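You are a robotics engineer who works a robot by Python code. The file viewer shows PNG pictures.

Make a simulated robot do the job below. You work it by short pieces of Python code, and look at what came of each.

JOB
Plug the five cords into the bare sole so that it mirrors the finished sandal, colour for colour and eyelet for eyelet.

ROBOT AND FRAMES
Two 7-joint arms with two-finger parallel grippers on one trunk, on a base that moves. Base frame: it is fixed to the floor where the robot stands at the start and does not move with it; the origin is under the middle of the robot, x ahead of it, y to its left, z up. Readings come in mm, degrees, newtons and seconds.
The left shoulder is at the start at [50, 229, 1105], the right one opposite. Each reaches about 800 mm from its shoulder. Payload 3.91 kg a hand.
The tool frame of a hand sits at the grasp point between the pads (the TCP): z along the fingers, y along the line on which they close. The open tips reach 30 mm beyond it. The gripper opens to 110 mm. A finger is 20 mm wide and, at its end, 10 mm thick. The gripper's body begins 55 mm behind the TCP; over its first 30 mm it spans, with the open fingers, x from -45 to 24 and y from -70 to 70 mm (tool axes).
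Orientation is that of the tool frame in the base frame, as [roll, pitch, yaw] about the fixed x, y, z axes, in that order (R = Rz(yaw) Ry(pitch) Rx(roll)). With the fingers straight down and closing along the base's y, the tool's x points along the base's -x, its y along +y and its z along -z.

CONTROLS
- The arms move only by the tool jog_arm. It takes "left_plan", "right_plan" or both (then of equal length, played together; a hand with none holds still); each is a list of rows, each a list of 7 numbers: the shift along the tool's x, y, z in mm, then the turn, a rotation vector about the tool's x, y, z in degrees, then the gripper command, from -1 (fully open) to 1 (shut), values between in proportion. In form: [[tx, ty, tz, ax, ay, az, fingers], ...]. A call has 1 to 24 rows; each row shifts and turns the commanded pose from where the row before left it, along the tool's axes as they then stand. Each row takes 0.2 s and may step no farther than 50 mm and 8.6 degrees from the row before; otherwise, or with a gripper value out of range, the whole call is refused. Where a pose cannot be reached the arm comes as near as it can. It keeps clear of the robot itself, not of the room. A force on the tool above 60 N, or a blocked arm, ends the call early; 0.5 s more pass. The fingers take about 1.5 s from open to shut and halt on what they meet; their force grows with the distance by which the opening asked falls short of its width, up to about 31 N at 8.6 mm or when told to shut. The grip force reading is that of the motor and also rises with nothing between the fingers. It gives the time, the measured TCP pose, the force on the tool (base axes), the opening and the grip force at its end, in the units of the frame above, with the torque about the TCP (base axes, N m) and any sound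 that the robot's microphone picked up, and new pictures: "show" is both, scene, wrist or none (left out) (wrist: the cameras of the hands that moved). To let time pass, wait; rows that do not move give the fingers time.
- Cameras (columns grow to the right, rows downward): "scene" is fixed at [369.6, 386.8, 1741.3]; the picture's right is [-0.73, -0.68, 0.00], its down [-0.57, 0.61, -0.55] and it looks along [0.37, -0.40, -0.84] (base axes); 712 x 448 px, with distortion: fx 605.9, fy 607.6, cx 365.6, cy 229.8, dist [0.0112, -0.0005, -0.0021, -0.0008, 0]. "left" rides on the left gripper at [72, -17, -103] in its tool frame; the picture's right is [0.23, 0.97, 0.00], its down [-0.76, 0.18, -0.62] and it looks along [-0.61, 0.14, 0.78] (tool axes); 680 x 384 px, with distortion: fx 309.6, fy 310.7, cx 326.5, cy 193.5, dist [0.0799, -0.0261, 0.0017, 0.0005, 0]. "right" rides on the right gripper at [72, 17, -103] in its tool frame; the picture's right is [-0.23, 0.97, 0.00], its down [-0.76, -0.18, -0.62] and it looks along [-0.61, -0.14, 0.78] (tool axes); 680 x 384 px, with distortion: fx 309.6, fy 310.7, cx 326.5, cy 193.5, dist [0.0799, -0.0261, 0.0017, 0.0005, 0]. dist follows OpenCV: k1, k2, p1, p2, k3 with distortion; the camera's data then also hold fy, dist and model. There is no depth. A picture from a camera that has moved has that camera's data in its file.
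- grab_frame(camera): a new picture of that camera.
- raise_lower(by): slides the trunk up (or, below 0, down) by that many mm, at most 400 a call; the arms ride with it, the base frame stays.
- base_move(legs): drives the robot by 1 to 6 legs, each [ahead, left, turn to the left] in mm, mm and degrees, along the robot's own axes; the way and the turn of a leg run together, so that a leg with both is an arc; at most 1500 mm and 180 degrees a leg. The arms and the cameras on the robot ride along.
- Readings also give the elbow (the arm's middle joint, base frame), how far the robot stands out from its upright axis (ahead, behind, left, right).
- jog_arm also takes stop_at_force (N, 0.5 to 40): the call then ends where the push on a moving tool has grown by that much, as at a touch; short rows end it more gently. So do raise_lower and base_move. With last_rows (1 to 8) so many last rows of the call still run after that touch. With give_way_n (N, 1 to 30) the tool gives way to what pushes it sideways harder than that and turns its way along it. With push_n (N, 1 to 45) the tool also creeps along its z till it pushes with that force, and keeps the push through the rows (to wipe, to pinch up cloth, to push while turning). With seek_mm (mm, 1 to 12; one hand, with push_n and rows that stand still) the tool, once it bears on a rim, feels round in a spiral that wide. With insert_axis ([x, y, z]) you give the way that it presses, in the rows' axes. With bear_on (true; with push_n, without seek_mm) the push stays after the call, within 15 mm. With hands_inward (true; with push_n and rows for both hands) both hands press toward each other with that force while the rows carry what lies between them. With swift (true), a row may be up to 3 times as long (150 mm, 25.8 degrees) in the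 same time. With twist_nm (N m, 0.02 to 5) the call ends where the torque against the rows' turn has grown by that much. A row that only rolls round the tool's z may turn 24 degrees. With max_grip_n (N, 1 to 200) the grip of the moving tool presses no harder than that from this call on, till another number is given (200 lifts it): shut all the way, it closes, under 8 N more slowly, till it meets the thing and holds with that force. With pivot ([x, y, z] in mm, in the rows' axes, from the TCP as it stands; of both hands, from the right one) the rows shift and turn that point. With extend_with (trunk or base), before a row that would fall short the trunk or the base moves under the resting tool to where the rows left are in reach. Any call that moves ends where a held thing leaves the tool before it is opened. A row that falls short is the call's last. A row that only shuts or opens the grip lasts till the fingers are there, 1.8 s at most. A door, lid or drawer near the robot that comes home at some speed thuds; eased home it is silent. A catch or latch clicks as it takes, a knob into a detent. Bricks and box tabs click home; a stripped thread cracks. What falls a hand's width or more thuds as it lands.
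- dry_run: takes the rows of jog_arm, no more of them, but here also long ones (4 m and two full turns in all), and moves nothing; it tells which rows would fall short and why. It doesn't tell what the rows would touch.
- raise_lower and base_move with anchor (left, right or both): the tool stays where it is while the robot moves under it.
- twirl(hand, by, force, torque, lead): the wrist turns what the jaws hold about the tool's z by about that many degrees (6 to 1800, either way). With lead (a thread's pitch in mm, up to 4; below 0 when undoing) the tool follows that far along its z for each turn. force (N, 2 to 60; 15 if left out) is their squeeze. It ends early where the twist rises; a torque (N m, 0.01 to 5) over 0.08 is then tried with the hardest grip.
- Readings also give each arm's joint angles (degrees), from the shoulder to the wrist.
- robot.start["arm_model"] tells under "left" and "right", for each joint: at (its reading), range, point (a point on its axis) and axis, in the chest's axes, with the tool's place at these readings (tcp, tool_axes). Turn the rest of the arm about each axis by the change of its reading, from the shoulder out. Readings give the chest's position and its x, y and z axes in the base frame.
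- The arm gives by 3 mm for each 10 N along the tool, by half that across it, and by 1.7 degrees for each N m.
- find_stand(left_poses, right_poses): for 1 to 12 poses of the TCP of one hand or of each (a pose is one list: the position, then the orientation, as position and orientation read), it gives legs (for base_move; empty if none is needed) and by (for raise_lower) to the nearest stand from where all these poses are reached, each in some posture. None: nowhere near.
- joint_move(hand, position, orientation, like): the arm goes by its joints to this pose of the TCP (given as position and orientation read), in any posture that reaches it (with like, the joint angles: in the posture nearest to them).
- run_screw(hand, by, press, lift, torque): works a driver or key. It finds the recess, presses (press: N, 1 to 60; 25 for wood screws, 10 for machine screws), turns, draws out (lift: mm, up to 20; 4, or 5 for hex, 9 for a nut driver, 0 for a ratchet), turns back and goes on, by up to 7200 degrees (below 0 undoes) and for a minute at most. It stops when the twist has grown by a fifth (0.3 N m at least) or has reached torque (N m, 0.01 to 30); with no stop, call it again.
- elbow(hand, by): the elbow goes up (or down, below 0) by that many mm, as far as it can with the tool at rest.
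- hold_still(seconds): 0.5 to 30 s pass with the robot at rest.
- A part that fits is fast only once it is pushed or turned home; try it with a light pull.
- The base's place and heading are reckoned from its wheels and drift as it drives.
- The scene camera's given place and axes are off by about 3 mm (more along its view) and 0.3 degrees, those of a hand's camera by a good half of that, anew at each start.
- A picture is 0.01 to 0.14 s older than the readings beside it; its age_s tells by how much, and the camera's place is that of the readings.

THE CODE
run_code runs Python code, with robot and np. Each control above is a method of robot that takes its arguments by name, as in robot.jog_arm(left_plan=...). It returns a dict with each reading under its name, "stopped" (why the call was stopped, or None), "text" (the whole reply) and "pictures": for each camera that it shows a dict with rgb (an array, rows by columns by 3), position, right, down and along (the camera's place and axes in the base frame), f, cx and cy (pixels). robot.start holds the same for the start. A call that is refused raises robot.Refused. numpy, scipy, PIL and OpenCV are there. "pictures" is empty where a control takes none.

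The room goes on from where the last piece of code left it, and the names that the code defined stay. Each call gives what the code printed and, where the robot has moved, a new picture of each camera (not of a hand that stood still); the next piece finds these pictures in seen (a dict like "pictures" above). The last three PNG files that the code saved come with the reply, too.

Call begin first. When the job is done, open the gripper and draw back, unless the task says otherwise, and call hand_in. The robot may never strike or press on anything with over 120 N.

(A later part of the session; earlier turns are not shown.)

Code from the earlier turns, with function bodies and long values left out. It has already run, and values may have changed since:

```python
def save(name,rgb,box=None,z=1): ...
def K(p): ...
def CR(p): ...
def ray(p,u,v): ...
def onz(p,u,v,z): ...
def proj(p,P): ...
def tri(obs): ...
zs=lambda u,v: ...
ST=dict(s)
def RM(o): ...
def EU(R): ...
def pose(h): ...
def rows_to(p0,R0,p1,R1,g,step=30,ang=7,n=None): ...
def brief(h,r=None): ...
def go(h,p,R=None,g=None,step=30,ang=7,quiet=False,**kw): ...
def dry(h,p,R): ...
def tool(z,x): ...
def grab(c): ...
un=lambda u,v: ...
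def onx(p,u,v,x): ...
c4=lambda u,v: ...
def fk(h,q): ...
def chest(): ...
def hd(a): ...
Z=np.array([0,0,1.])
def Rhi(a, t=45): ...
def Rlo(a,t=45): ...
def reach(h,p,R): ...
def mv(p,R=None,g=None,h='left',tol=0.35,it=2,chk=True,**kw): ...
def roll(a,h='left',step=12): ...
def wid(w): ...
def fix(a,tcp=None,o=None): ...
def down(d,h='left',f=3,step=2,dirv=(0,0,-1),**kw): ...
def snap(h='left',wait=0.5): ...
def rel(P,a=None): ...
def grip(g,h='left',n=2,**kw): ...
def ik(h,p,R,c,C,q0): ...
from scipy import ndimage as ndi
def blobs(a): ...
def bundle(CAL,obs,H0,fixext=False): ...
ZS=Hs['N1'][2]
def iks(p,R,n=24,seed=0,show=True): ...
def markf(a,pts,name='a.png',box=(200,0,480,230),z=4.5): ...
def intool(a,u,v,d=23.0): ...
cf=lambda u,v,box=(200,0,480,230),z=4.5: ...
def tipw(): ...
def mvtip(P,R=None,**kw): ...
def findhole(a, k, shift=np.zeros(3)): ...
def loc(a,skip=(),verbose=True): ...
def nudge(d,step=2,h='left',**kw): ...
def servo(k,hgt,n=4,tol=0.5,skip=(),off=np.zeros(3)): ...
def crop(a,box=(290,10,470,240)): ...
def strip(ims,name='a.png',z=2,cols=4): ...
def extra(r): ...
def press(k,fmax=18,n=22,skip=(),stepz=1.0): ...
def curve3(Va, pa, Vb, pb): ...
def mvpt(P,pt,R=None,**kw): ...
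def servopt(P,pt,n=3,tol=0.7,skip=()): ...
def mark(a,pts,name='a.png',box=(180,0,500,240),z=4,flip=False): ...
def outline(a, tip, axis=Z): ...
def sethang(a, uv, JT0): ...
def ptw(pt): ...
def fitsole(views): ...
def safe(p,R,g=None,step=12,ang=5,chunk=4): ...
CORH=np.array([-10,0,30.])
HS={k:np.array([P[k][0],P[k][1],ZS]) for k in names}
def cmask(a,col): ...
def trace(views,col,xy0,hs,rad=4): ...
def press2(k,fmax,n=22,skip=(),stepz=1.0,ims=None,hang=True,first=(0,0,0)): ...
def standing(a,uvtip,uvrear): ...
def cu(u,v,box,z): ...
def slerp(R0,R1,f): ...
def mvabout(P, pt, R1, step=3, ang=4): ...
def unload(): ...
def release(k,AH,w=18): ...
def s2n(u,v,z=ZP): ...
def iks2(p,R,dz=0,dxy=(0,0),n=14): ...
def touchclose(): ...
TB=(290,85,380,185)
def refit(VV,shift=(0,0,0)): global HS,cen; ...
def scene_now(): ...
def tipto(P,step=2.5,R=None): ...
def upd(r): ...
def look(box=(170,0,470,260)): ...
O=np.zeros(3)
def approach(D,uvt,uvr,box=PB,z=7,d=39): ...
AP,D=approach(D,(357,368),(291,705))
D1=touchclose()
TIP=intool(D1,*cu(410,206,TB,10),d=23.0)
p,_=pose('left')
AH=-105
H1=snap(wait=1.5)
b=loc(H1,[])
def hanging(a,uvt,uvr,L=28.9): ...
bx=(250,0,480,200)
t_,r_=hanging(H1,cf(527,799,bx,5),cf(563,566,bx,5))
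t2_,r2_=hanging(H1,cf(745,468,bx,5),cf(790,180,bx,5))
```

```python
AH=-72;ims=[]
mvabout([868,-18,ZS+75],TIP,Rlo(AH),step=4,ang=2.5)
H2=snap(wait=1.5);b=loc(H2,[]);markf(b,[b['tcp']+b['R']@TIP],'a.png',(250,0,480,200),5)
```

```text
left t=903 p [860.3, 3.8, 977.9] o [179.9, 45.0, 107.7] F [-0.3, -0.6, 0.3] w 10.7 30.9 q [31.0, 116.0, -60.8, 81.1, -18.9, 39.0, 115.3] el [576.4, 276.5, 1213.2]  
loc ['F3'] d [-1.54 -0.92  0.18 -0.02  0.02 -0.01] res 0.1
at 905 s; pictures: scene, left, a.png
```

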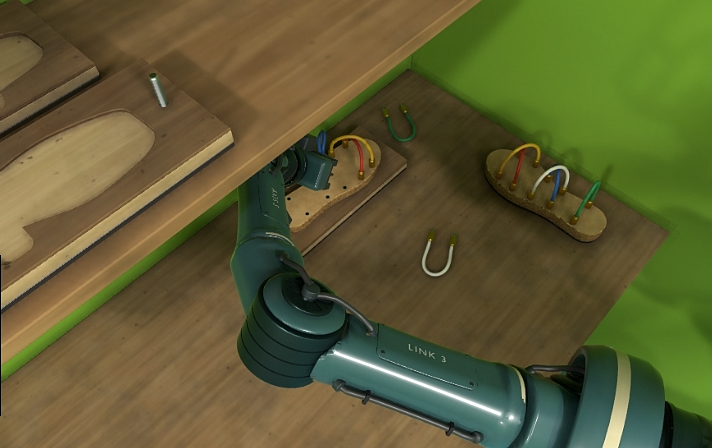

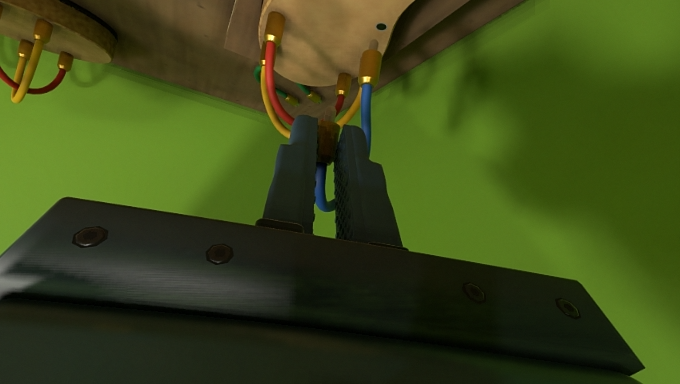

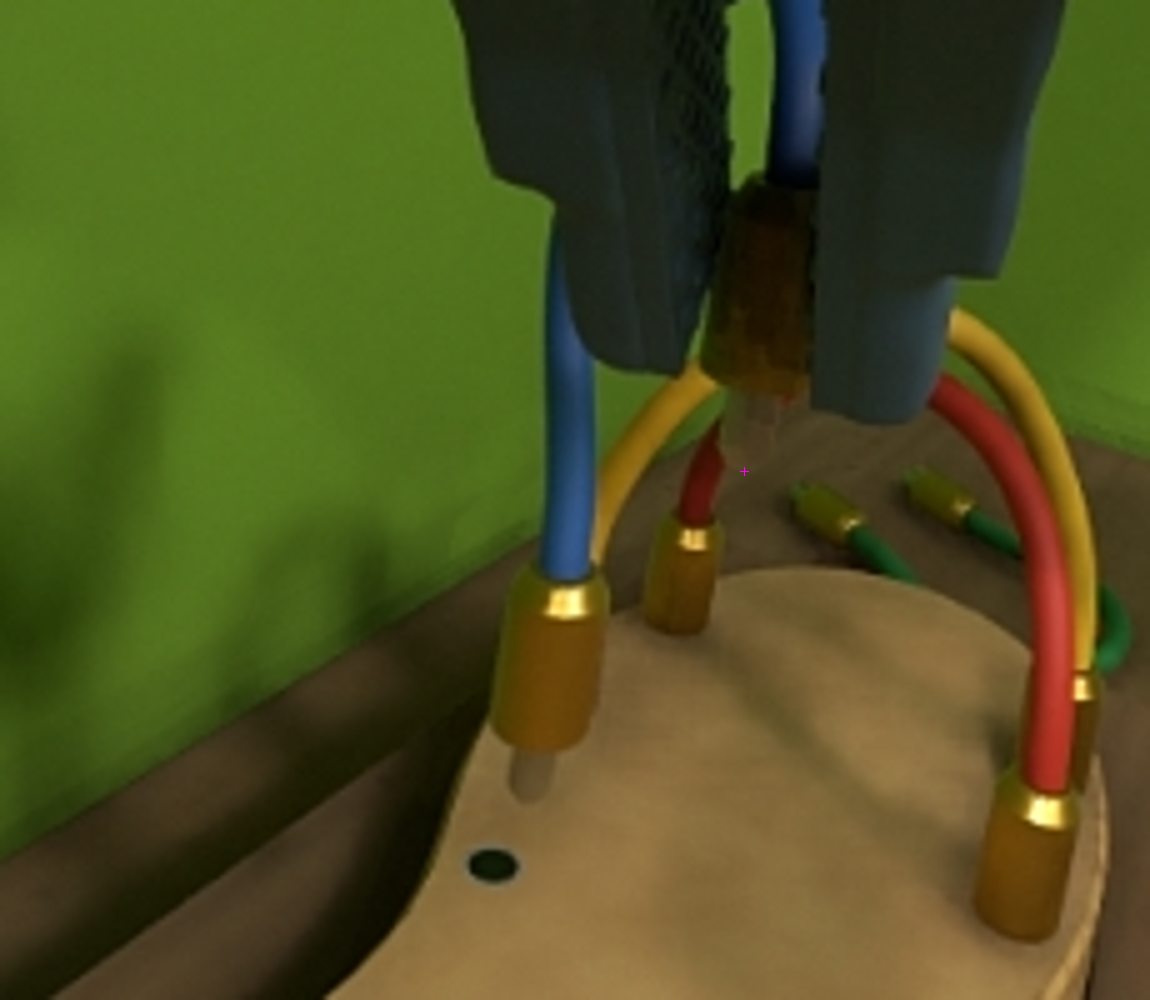

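```python
ims=[]
def tipto(P,step=2.5,R=None):
    mvabout(P,TIP,Rlo(AH) if R is None else R,step=step);a=snap(wait=0.7);ims.append(a['rgb'][0:250,220:500][::-1,::-1]);print('   F',ST['left_force']);return a
tipto([871,-20,ZS+53]);tipto([858,-12,ZS+48]);tipto([850,-7,ZS+36]);a=tipto([853,-9,ZS+20])
save('a.png',np.vstack([np.hstack(ims[:2]),np.hstack(ims[2:])]),z=2.2)
```

```text
left t=907 p [862.4, 0.8, 956.9] o [179.8, 45.0, 107.7] F [-0.1, -0.3, 0.3] w 10.7 31.0 q [31.4, 113.6, -62.7, 80.3, -18.4, 37.4, 113.3] el [583.4, 275.9, 1201.4]  
   F [0.3, -0.1, -0.4]
left t=910 p [849.6, 11.2, 951.3] o [-179.5, 45.2, 108.4] F [0.3, -1.1, 0.1] w 10.7 30.9 q [33.9, 115.7, -66.8, 84.0, -16.2, 35.4, 111.5] el [575.6, 282.9, 1207.0]  
   F [0.0, -0.8, -0.6]
left t=912 p [842.5, 14.1, 940.6] o [179.9, 45.0, 107.5] F [-0.3, 0.7, 0.3] w 10.7 30.7 q [35.3, 115.8, -69.5, 85.8, -15.4, 33.7, 109.4] el [573.8, 288.4, 1204.1]  
   F [0.3, -0.4, 0.1]
left t=915 p [846.3, 12.5, 924.0] o [179.9, 44.8, 108.1] F [-0.1, -0.4, -0.2] w 10.7 30.9 q [35.7, 113.8, -71.1, 84.9, -14.8, 32.2, 108.0] el [578.5, 285.7, 1192.9]  
   F [0.8, -0.1, -1.1]
at 916 s; pictures: scene, left, a.png
```

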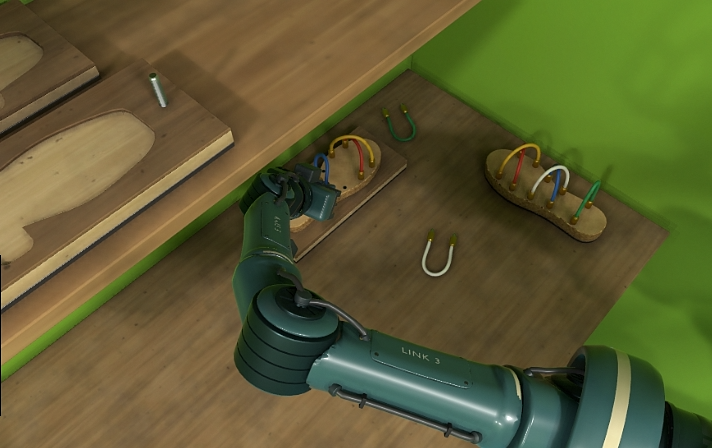

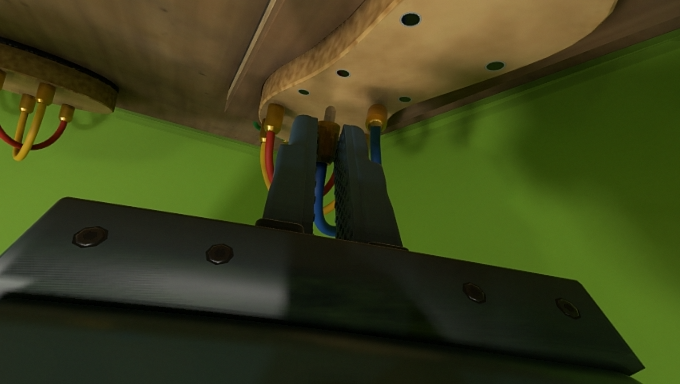

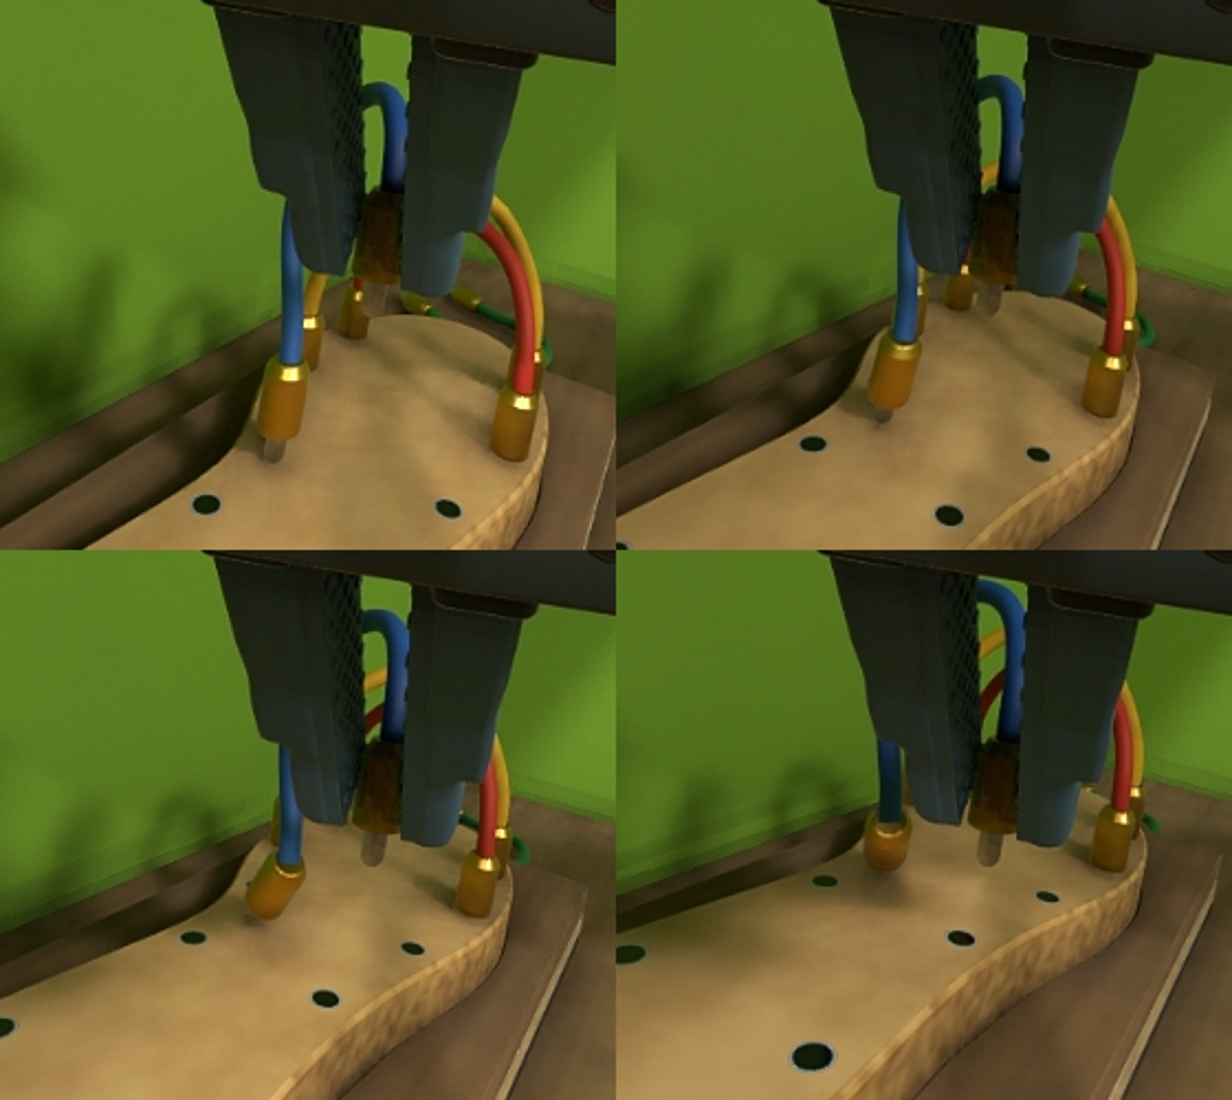

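```python
ims=[]
tipto(HS['N4']+[-2,1,9])
b=servo('N4',3)
markf(b,[b['tcp']+b['R']@TIP,HS['N4']],'a.png',(295,60,415,160),9)
```

```text
left t=917 p [846.8, 10.4, 912.9] o [179.9, 45.0, 108.1] F [0.3, 0.1, 0.6] w 10.7 31.4 q [36.0, 112.4, -72.0, 84.1, -14.5, 31.5, 107.1] el [583.8, 282.1, 1189.5]  
   F [0.2, 0.3, -0.4]
loc ['F4', 'F5', 'N3', 'N4', 'N5'] d [-0.18  0.54  0.36  0.01  0.01  0.01] res 0.4
err [ 3.81 -1.4  -6.72] F [0.6, 0.4, -0.3]
loc ['F4', 'F5', 'N4', 'N5'] d [-0.48 -0.38  0.61 -0.    0.01  0.01] res 0.2
err [-0.39 -0.07  0.03] F [0.2, -0.5, 0.0]
at 920 s; pictures: scene, left, a.png
```

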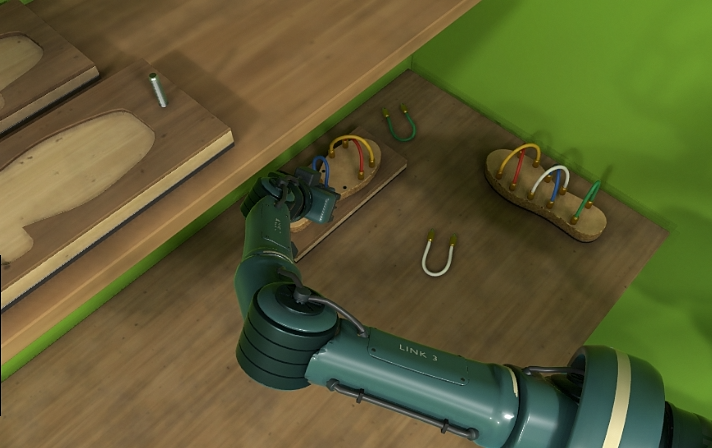

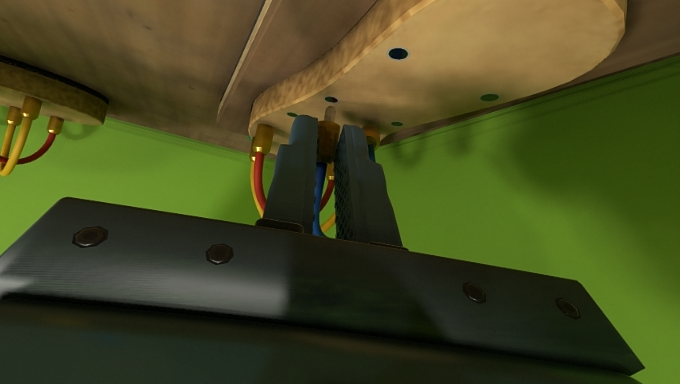

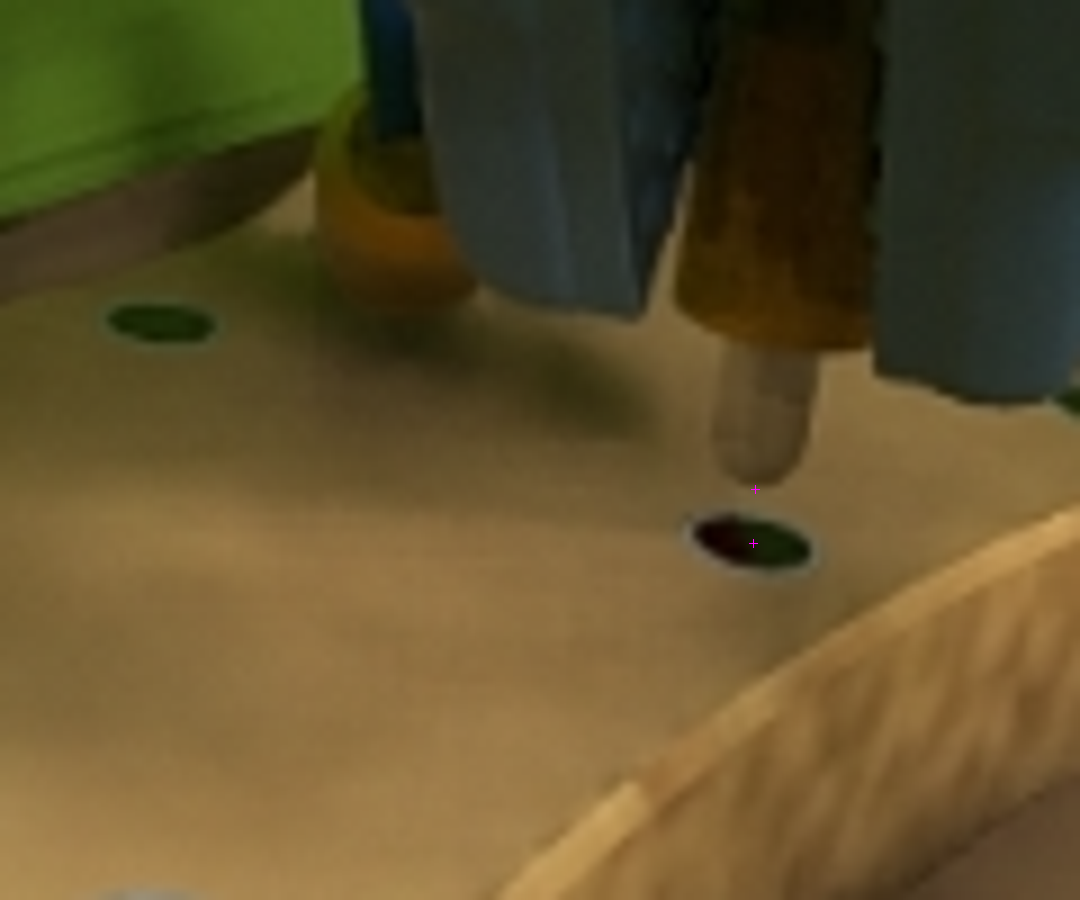

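```python
b,ims,sn=press2('N4',20,n=26,hang=False,first=(-0.2,0,0));print(sn)
if sn:
    release('N4',AH,w=18);nudge(-20*hd(AH)+15*Z,step=5);grip(wid(60),n=3)
    V1=snap(wait=0.6);b1=loc(V1,[]);BX1=(280,40,420,200);markf(b1,[HS['N4'],HS['F3']],'a.png',BX1,6)
```

```text
0 [0.4  0.03 1.86] [-0.8, -0.4, -0.7] 10.7 []
1 [0.29 0.05 0.29] [0.1, 0.7, -0.3] 10.7 []
2 [ 0.21  0.23 -1.62] [0.1, 0.2, -0.8] 10.7 []
3 [ 0.92 -0.43 -2.77] [0.1, 0.4, 0.4] 10.7 []
4 [ 0.87 -0.42 -2.68] [0.0, -0.2, -0.2] 10.7 []
5 [ 0.84 -0.81 -3.35] [-0.6, -0.2, 3.0] 10.7 []
6 [ 0.97 -0.86 -4.62] [-1.2, -0.3, 2.8] 10.7 []
7 [ 0.94 -0.88 -4.27] [-0.6, 0.4, 4.5] 10.7 []
8 [ 0.79 -0.79 -4.79] [-1.3, 0.9, 4.9] 10.7 []
9 [ 0.91 -0.85 -5.21] [-0.4, -1.1, 5.4] 10.7 []
10 [ 0.19 -0.28 -5.41] [-1.2, 0.4, 8.6] 10.7 []
11 [ 1.04 -1.   -5.77] [-2.1, 0.3, 6.7] 10.7 []
12 [ 1.   -0.93 -6.13] [-0.7, -1.0, 9.0] 10.7 []
13 [ 0.11 -0.2  -6.22] [-0.5, -1.5, 9.8] 10.7 []
14 [ 0.34 -0.28 -6.6 ] [-2.1, 1.5, 13.0] 10.7 []
15 [ 0.11 -0.13 -6.82] [-0.7, -0.7, 13.6] 10.7 []
   >>> heard: snap
16 [ 0.23 -0.35 -9.84] [-0.2, -1.7, 9.7] 10.7 ['heard: snap']
True
unloaded [-0.2 -1.2  4. ]
left t=943 p [850.8, 8.8, 894.4] o [179.9, 45.5, 108.2] F [-0.7, 0.5, -0.5] w 17.7 0.1 q [37.4, 109.7, -74.6, 82.2, -12.5, 30.4, 103.9] el [585.9, 278.0, 1176.8]  
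left t=950 p [833.0, 63.3, 918.9] o [-179.8, 44.9, 108.6] F [-0.6, 0.8, 0.4] w 60.4 0.0 q [42.2, 118.9, -81.8, 87.1, -7.6, 34.6, 98.2] el [557.2, 310.4, 1200.3]  
loc ['F3', 'F5', 'N3', 'N5'] d [-0.92  0.49  0.3  -0.04 -0.01  0.03] res 1.3
at 950 s; pictures: scene, left, a.png
```

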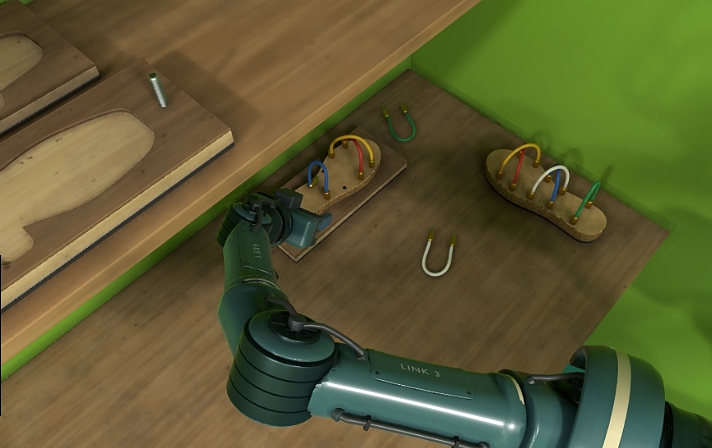

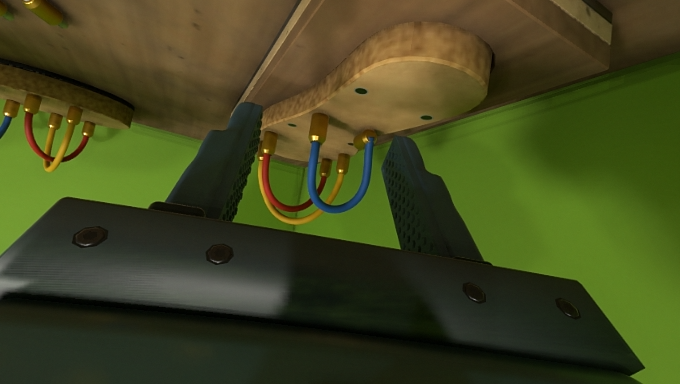

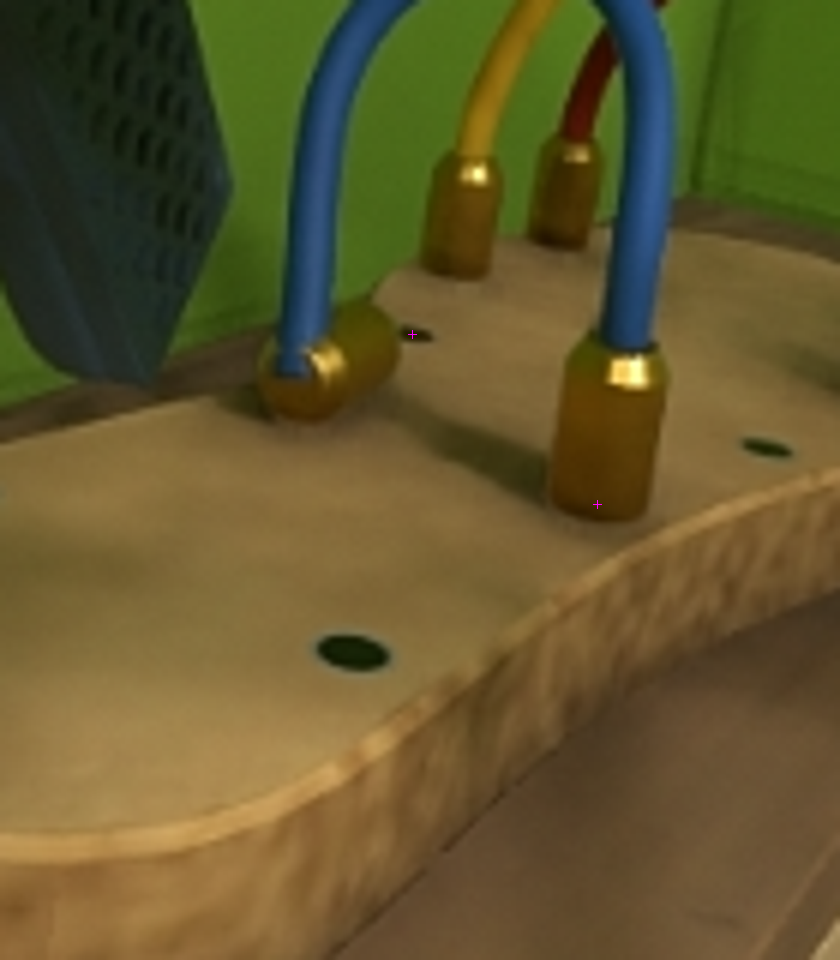

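```python
print(onz(b1,*cf(298,378,BX1,6),ZS+6),onz(b1,*cf(365,338,BX1,6),ZS+6))
safe([810,70,990],Rlo(-70),g=wid(40))
roll(180)
safe([835,25,965],Rhi(-40,40))
V2=snap(wait=0.7);b2=loc(V2,[]);BX=(260,20,420,180);mark(b2,[HS['N4'],HS['F3'],HS['F4']],'a.png',BX,6)
```

```text
[894.36  -2.85 870.51] [898.27 -22.76 870.51]
left t=953 p [810.2, 69.9, 989.5] o [-179.8, 45.0, 109.5] F [0.3, -0.6, 0.1] w 40.3 0.1 q [37.3, 129.9, -74.3, 94.3, -7.1, 37.2, 104.3] el [521.7, 317.1, 1254.4]  
left t=956 p [809.8, 70.2, 989.5] o [-179.7, -45.2, -70.6] F [0.2, -0.1, 0.6] w 40.3 0.1 q [79.7, 124.9, -83.1, 94.8, -55.7, 51.1, -42.8] el [517.0, 366.0, 1131.7]  
left t=958 p [836.3, 24.9, 967.1] o [179.8, -39.9, -39.7] F [0.1, 0.3, 0.7] w 40.3 0.0 q [50.9, 119.6, -68.1, 102.2, -88.2, 35.3, 21.1] el [550.4, 319.2, 1191.8]  
loc ['F5', 'N3'] d [-1.03  1.26 -0.98  0.02  0.02  0.01] res 0.2
at 959 s; pictures: scene, left, a.png
```

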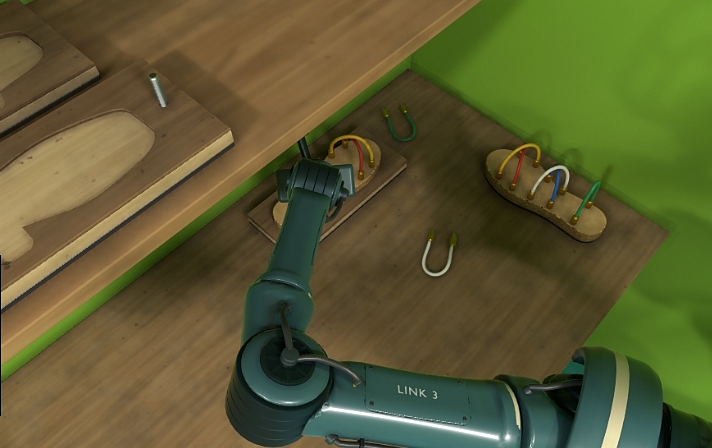

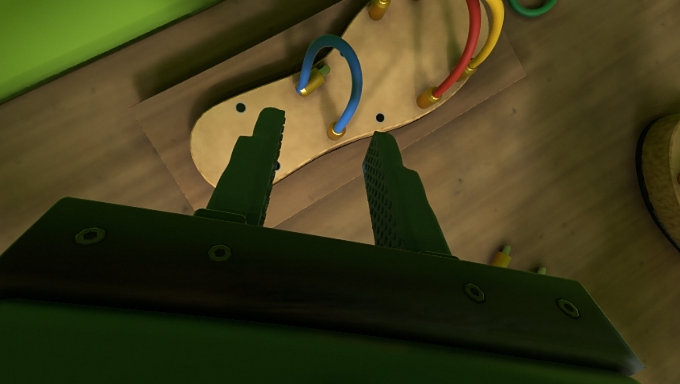

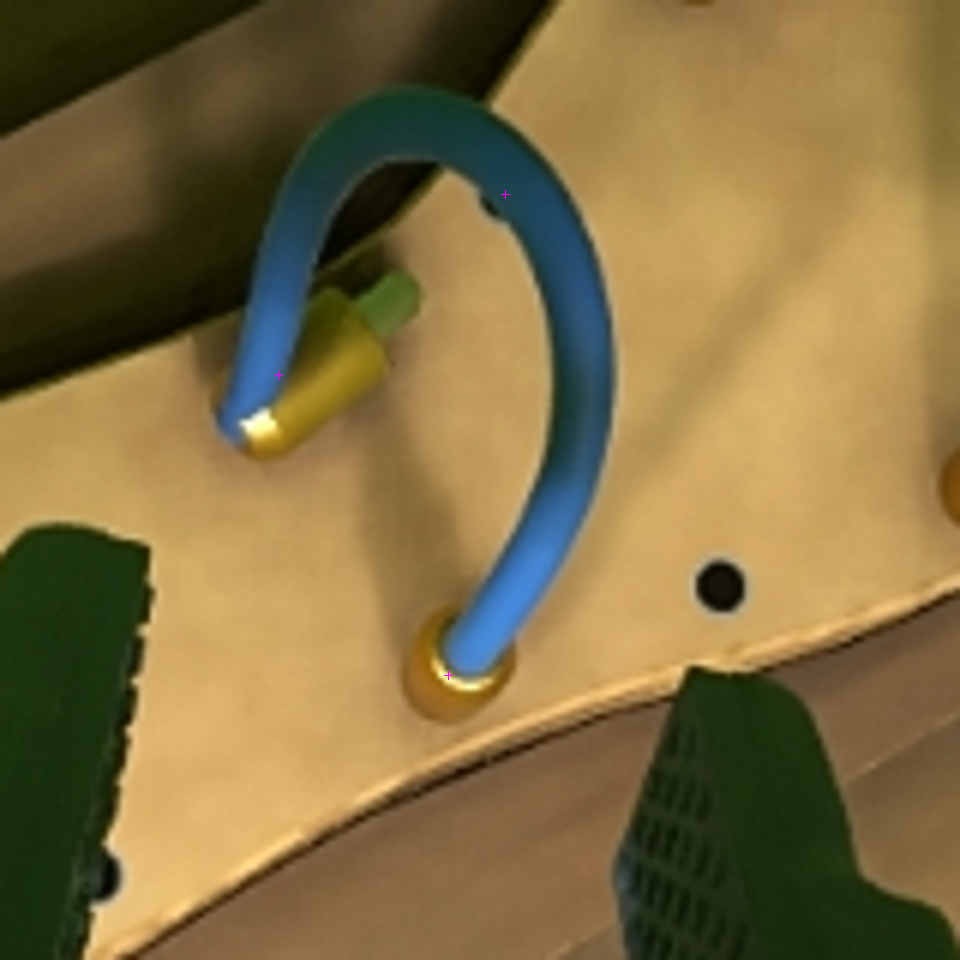

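```python
tp=onz(b2,*cu(412,280,BX,6),ZS+6);re=onz(b2,*cu(243,436,BX,6),ZS+6);print(tp,re,np.linalg.norm(tp-re),np.degrees(np.arctan2(*(tp-re)[[1,0]])))
Dm=cmask(b1,'blue')
for uv in [(250,390),(272,310),(300,215),(350,140),(420,120),(500,150),(560,240),(582,350),(572,470),(535,560),(480,645)]:
    o,d=ray(b2,*cu(*uv,BX,6));hs=np.arange(5,95,0.5);P=o+np.outer((ZS+hs-o[2])/d[2],d)
    sc=ndi.map_coordinates(Dm,(proj(b1,P)[:,::-1]*3+1).T,order=1,mode='nearest')
    pk=[i for i in range(1,len(hs)-1) if sc[i]>2 and sc[i]>=sc[max(0,i-8):i+9].max()]
    print(uv,[(P[i]-ZS*Z).round().tolist() for i in pk])
```

```text
[899.99 -29.54 870.51] [893.18  -2.57 870.51] 27.811298316561604 -75.82514682329864
(250, 390) [[895.0, -4.0, 14.0], [884.0, 6.0, 54.0]]
(272, 310) [[899.0, -8.0, 22.0], [891.0, -1.0, 50.0]]
(300, 215) [[901.0, -11.0, 40.0]]
(350, 140) [[910.0, -24.0, 25.0], [903.0, -18.0, 44.0]]
(420, 120) [[899.0, -21.0, 53.0]]
(500, 150) [[892.0, -25.0, 58.0]]
(560, 240) [[882.0, -25.0, 60.0]]
(582, 350) [[873.0, -23.0, 57.0]]
(572, 470) [[865.0, -20.0, 50.0]]
(535, 560) [[862.0, -19.0, 28.0], [861.0, -17.0, 35.0]]
(480, 645) [[857.0, -10.0, 25.0], [856.0, -8.0, 32.0]]
at 959 s; pictures: none, as the robot has not moved
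```

```python
AP=-76;T=(tp-38*hd(AP))*[1,1,0]
safe(T-45*hd(AP)+(ZS+85)*Z,Rhi(AP),g=wid(23))
safe(T-30*hd(AP)+(ZS+36)*Z,Rhi(AP),step=6)
b=servopt(T-28*hd(AP)+(ZS+33)*Z,O,1,0.6)
mvabout(ptw(O)+26*hd(AP),O,Rhi(AP),step=2.5)
a=snap(wait=0.7);b=loc(a,[]);print(b['tcp']-T-ZS*Z,ST['left_force'])
BX=(270,60,400,190);mark(b,[tp,re,b['tcp']*[1,1,0]+38*hd(AP)+(ZS+6)*Z],'a.png',BX,8)
```

```text
left t=962 p [879.7, 50.3, 949.4] o [179.9, -44.8, -75.9] F [0.1, 0.5, -0.2] w 23.3 0.1 q [79.3, 109.1, -87.9, 70.4, -45.7, 56.1, -60.7] el [580.2, 309.2, 1118.9]  
left t=964 p [883.2, 34.9, 900.4] o [179.9, -44.7, -75.9] F [-0.5, -0.2, 0.1] w 23.3 0.0 q [80.2, 105.3, -97.4, 68.1, -39.2, 49.5, -66.8] el [590.4, 291.4, 1107.5]  
no holes
err [ 0.73 -0.7  -3.19] F [1.0, 0.0, 0.7]
no holes
err [ 0.53 -1.7   0.61] F [0.6, -0.2, 0.8]
left t=969 p [889.2, 10.5, 897.0] o [-179.6, -45.3, -76.3] F [1.1, 1.2, 0.0] w 23.3 0.0 q [79.7, 101.8, -97.1, 66.5, -39.2, 47.7, -65.6] el [599.5, 276.5, 1103.4]  
no holes
[-1.7   3.06 32.49] [0.4, -0.9, -0.2]
at 970 s; pictures: scene, left, a.png
```

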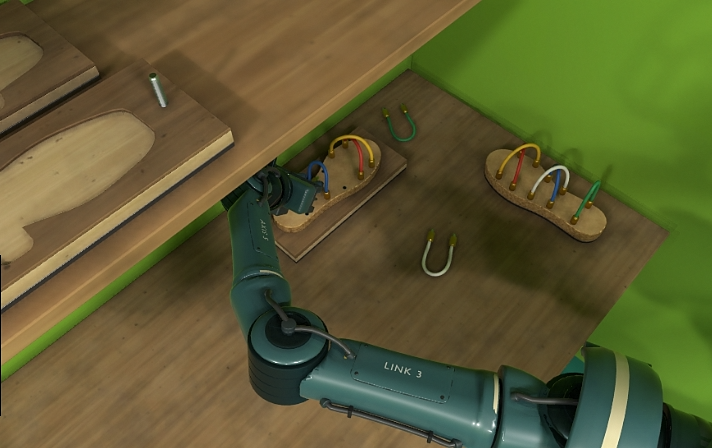

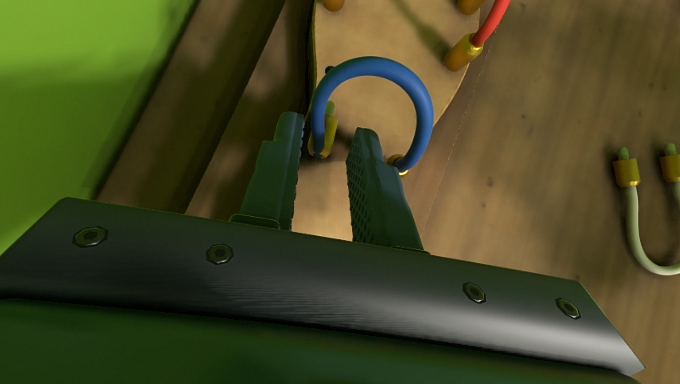

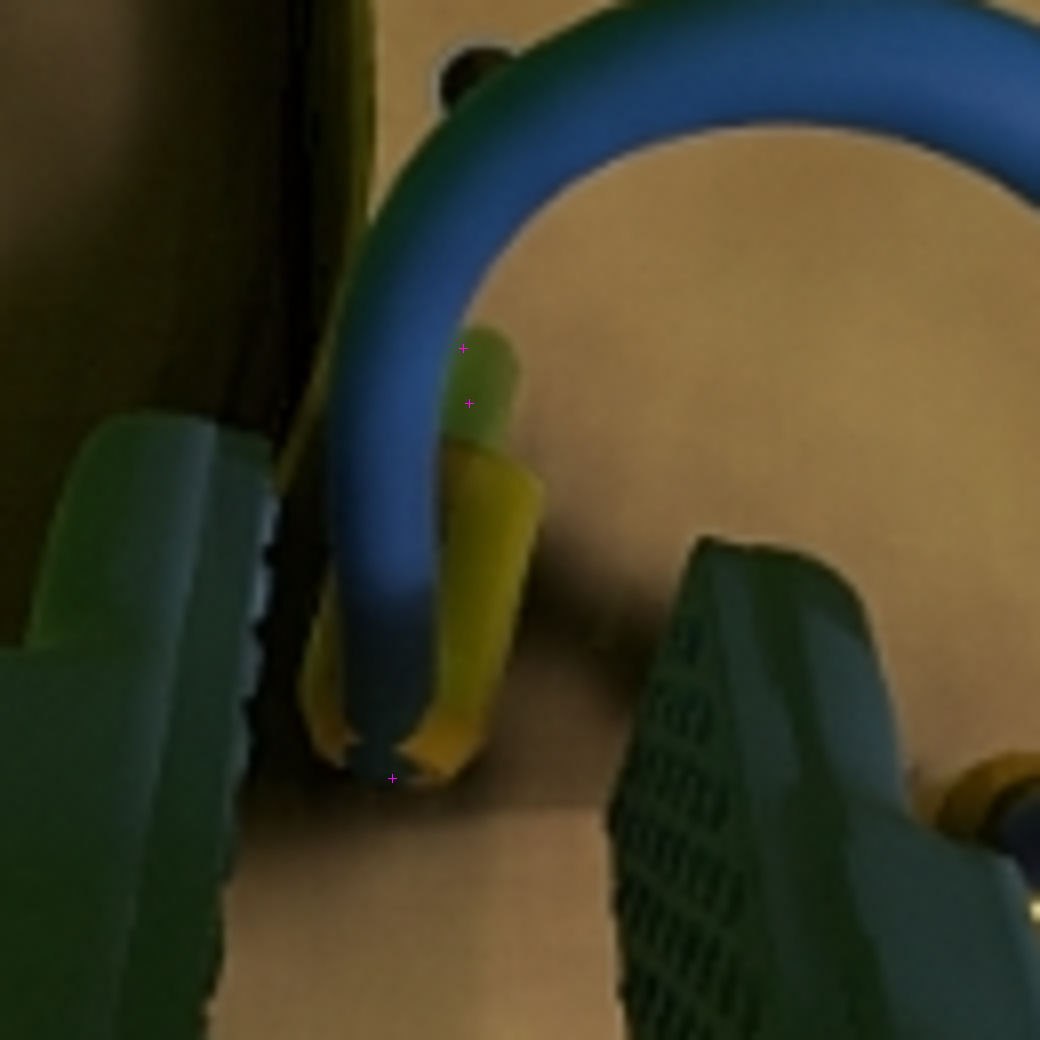

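```python
nudge(4.5*hd(AP)+0.5*hd(AP+90)-2.8*Z,step=1.5);print(ST['left_force'])
grip(wid(16),n=2);grip(wid(6),n=3)
JB=np.array([-8.8,0.5,23.6]);Jw=ptw(JB);print(Jw)
ims=[];BL=(200,0,520,240)
nudge(3*Z,step=1.5);look(BL)
mvabout([889,-18,Jw[2]+3],JB,Rhi(-74),step=2);look(BL)
mvabout([887,-33,Jw[2]+3],JB,Rhi(-68),step=2);look(BL)
nudge(-3*Z,step=1);grip(wid(15),n=2);grip(wid(20),n=2);look(BL)
save('a.png',np.vstack([np.hstack(ims[:2]),np.hstack(ims[2:])]),z=2)
```

```text
[-0.7, -0.2, 0.7]
left t=971 p [891.9, 6.9, 894.8] o [-179.6, -45.2, -76.6] F [1.2, -0.2, -0.9] w 16.3 0.0 q [79.7, 100.6, -97.7, 65.1, -38.1, 47.8, -66.8] el [604.7, 272.6, 1105.9]  
left t=972 p [891.9, 7.0, 894.8] o [-179.6, -45.2, -76.6] F [-0.8, -0.3, -0.4] w 10.7 15.4 q [79.7, 100.6, -97.7, 65.1, -38.1, 47.8, -66.8] el [604.7, 272.6, 1105.9]  
[894.02  -3.34 871.92]
  F [0.9, -1.3, -0.7] 10.7
left t=976 p [884.4, -8.8, 897.9] o [179.6, -45.4, -73.5] F [0.3, -0.2, 0.1] w 10.7 15.4 q [78.0, 101.3, -94.9, 69.9, -42.5, 44.0, -59.3] el [599.1, 273.2, 1109.4]  
  F [-0.6, 0.3, -1.6] 10.7
left t=978 p [883.7, -23.1, 898.9] o [-179.9, -44.9, -68.0] F [0.4, 0.3, -0.3] w 10.7 15.2 q [74.6, 101.4, -91.5, 74.4, -50.3, 38.1, -46.8] el [598.4, 275.3, 1108.8]  
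  F [-0.5, 0.3, -0.6] 10.7
left t=980 p [884.9, -22.8, 894.7] o [-179.7, -44.6, -68.4] F [0.0, 0.5, 0.6] w 14.6 0.1 q [74.4, 101.2, -91.9, 74.3, -50.0, 37.7, -47.2] el [600.1, 273.2, 1108.1]  
left t=981 p [885.2, -22.7, 894.6] o [-179.7, -44.6, -68.4] F [1.6, -0.3, 0.2] w 19.5 0.0 q [74.4, 101.2, -91.9, 74.2, -50.0, 37.7, -47.3] el [600.1, 273.2, 1108.1]  
  F [0.8, 0.5, -0.2] 19.5
at 982 s; pictures: scene, left, a.png
```

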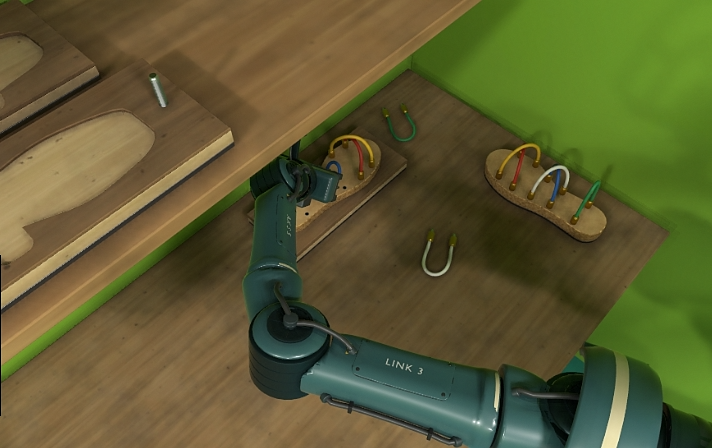

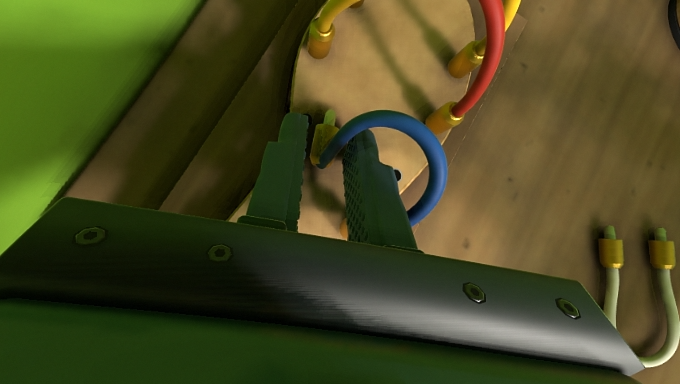

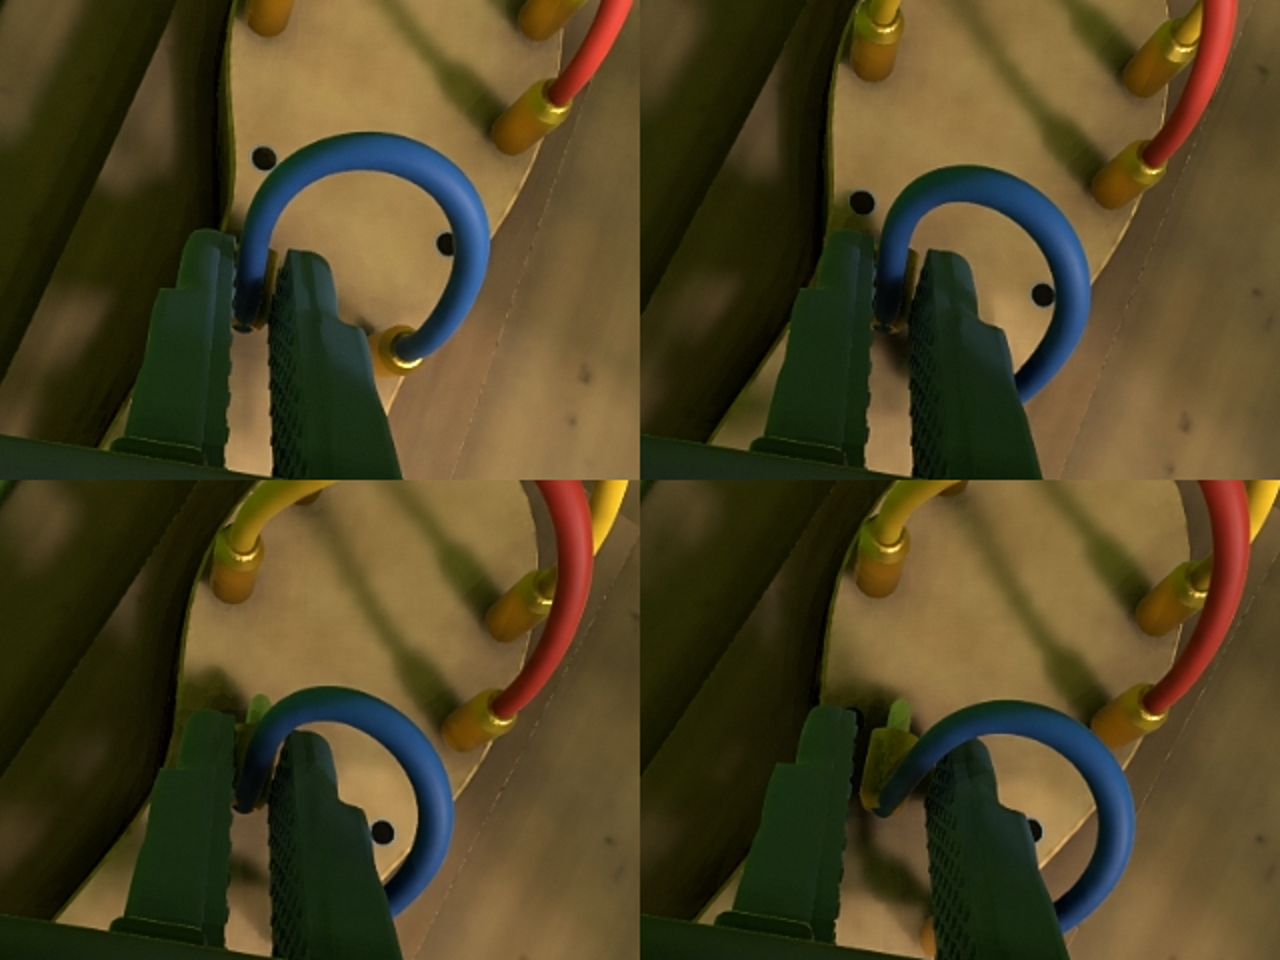

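```python
AP=-68;zt=Rhi(AP)[:,2]
nudge(-22*zt+1*hd(AP+90),step=3);nudge(-30*zt+8*hd(AP+90),step=4);V1=snap(wait=0.6);b1=loc(V1,[])
nudge(45*Z,step=8)
safe([868,-10,975],Rhi(-45,35),g=wid(40))
V2=snap(wait=0.7);b2=loc(V2,[]);BX=(260,20,440,200);mark(b2,[HS['N4'],HS['F3'],HS['F4']],'a.png',BX,5.5)
```

```text
loc ['F3'] d [-0.57  1.11 -0.46  0.01  0.01 -0.  ] res 0.1
left t=990 p [868.5, -8.5, 973.0] o [179.6, -35.0, -44.8] F [-0.4, -0.2, 0.2] w 40.0 0.2 q [57.5, 107.0, -63.9, 87.8, -84.7, 50.4, 7.5] el [588.2, 288.8, 1149.6]  
loc ['F3'] d [-0.33  1.11 -0.22  0.02  0.01  0.  ] res 0.1
at 991 s; pictures: scene, left, a.png
```

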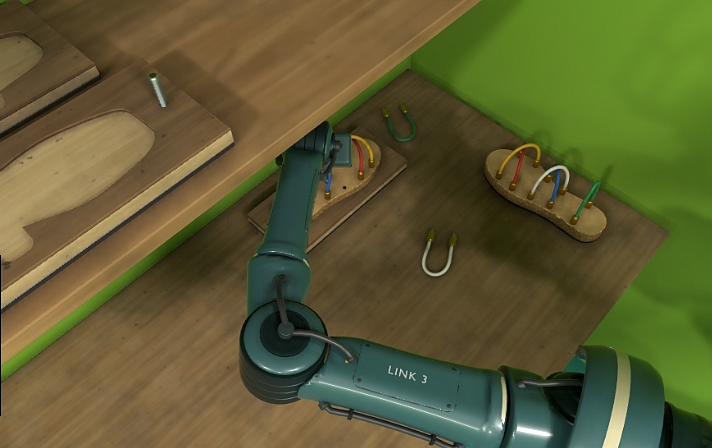

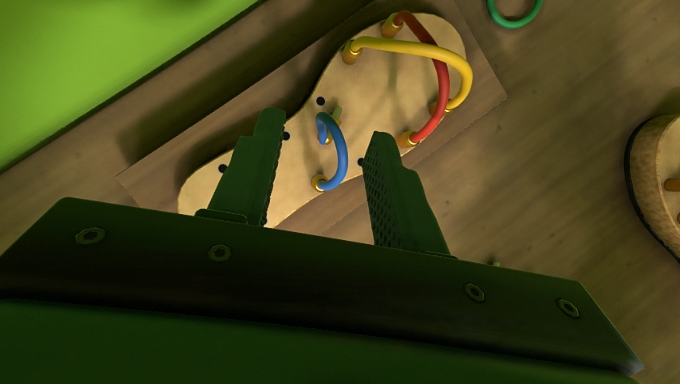

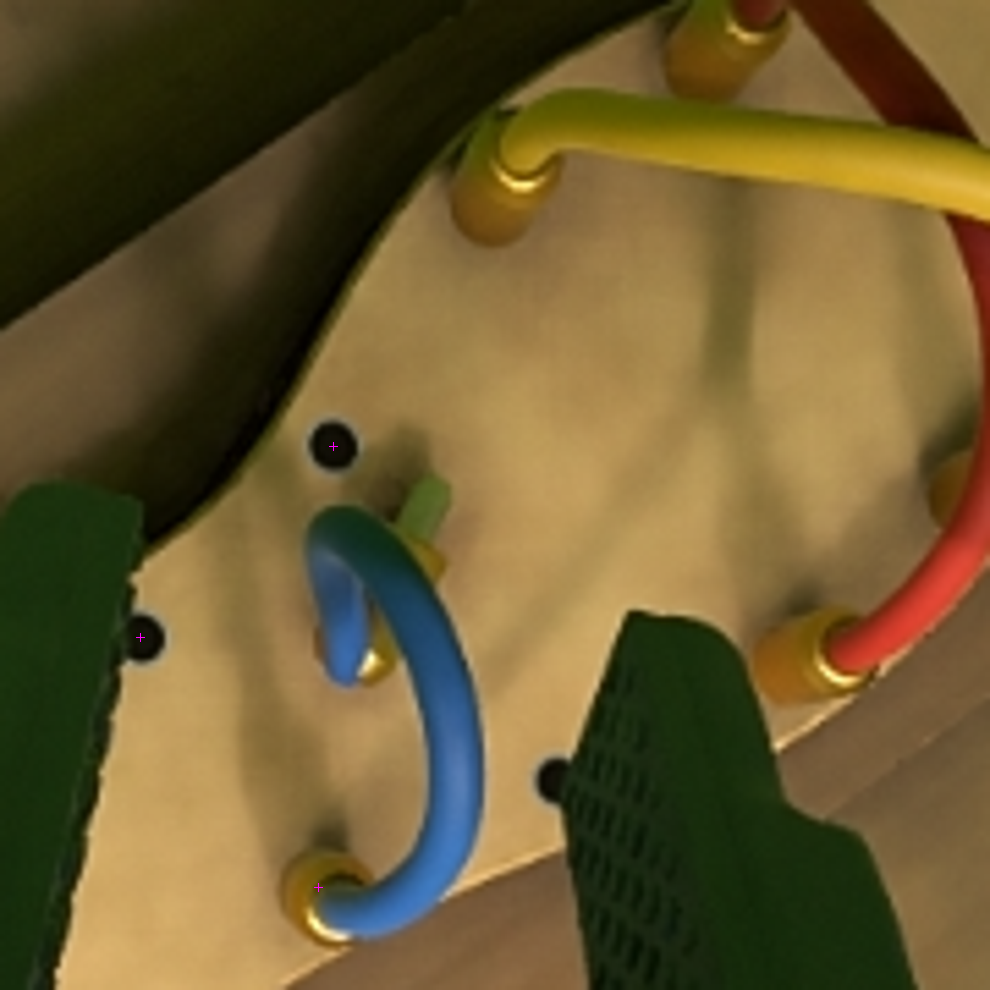

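```python
tp=onz(b2,*cu(440,477,BX,5.5),ZS+6);re=onz(b2,*cu(350,672,BX,5.5),ZS+6);print(tp,re,np.linalg.norm(tp-re),np.degrees(np.arctan2(*(tp-re)[[1,0]])))
AP=-50;Jp=re*[1,1,0];ims=[];BL=(200,0,520,240)
C=Jp+12*hd(AP)+3*hd(AP-90)
mvabout(C+(ZS+72)*Z+6*hd(AP),CORH,Rhi(AP),step=5);grip(wid(52),n=2);look(BL)
mvabout(C+(ZS+35)*Z+3*hd(AP),CORH,Rhi(AP),step=4);look(BL)
mvabout(C+(ZS+4)*Z,CORH,Rhi(AP),step=3);a=look(BL);b=loc(a,[]);print(b['tcp']+b['R']@CORH-C-ZS*Z)
save('a.png',np.hstack(ims),z=1.6)
```

```text
[893.97 -55.48 870.51] [879.71 -31.24 870.51] 28.13334665734523 -59.529781046974854
left t=993 p [880.1, -36.7, 966.7] o [-179.7, -44.9, -49.8] F [0.0, -0.5, -0.3] w 40.0 0.0 q [58.5, 105.7, -68.8, 87.8, -83.8, 36.2, 3.1] el [594.5, 284.7, 1140.9]  
left t=994 p [880.1, -36.9, 966.8] o [-179.7, -45.0, -50.1] F [-0.6, -0.3, -0.3] w 51.7 0.1 q [58.6, 105.7, -68.9, 87.7, -83.4, 36.2, 2.4] el [594.5, 284.7, 1140.9]  
  F [-0.1, -0.5, 0.8] 51.7
left t=996 p [876.6, -34.6, 925.0] o [-179.7, -45.0, -50.1] F [0.6, -0.5, 0.8] w 51.7 0.1 q [56.3, 105.1, -74.2, 88.0, -83.0, 28.6, 2.7] el [594.2, 282.3, 1142.6]  
  F [-0.4, 0.4, 0.3] 51.7
left t=999 p [876.1, -31.0, 898.8] o [179.6, -45.0, -49.5] F [0.7, 0.7, 0.5] w 51.7 0.1 q [54.9, 104.0, -77.7, 87.3, -81.4, 23.8, 1.8] el [596.9, 272.1, 1140.8]  
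  F [0.1, -0.5, 0.6] 51.7
loc ['F3', 'N3'] d [-0.82  0.86 -2.76  0.01  0.01  0.01] res 0.3
[-0.82  1.33  3.25]
at 1000 s; pictures: scene, left, a.png
```

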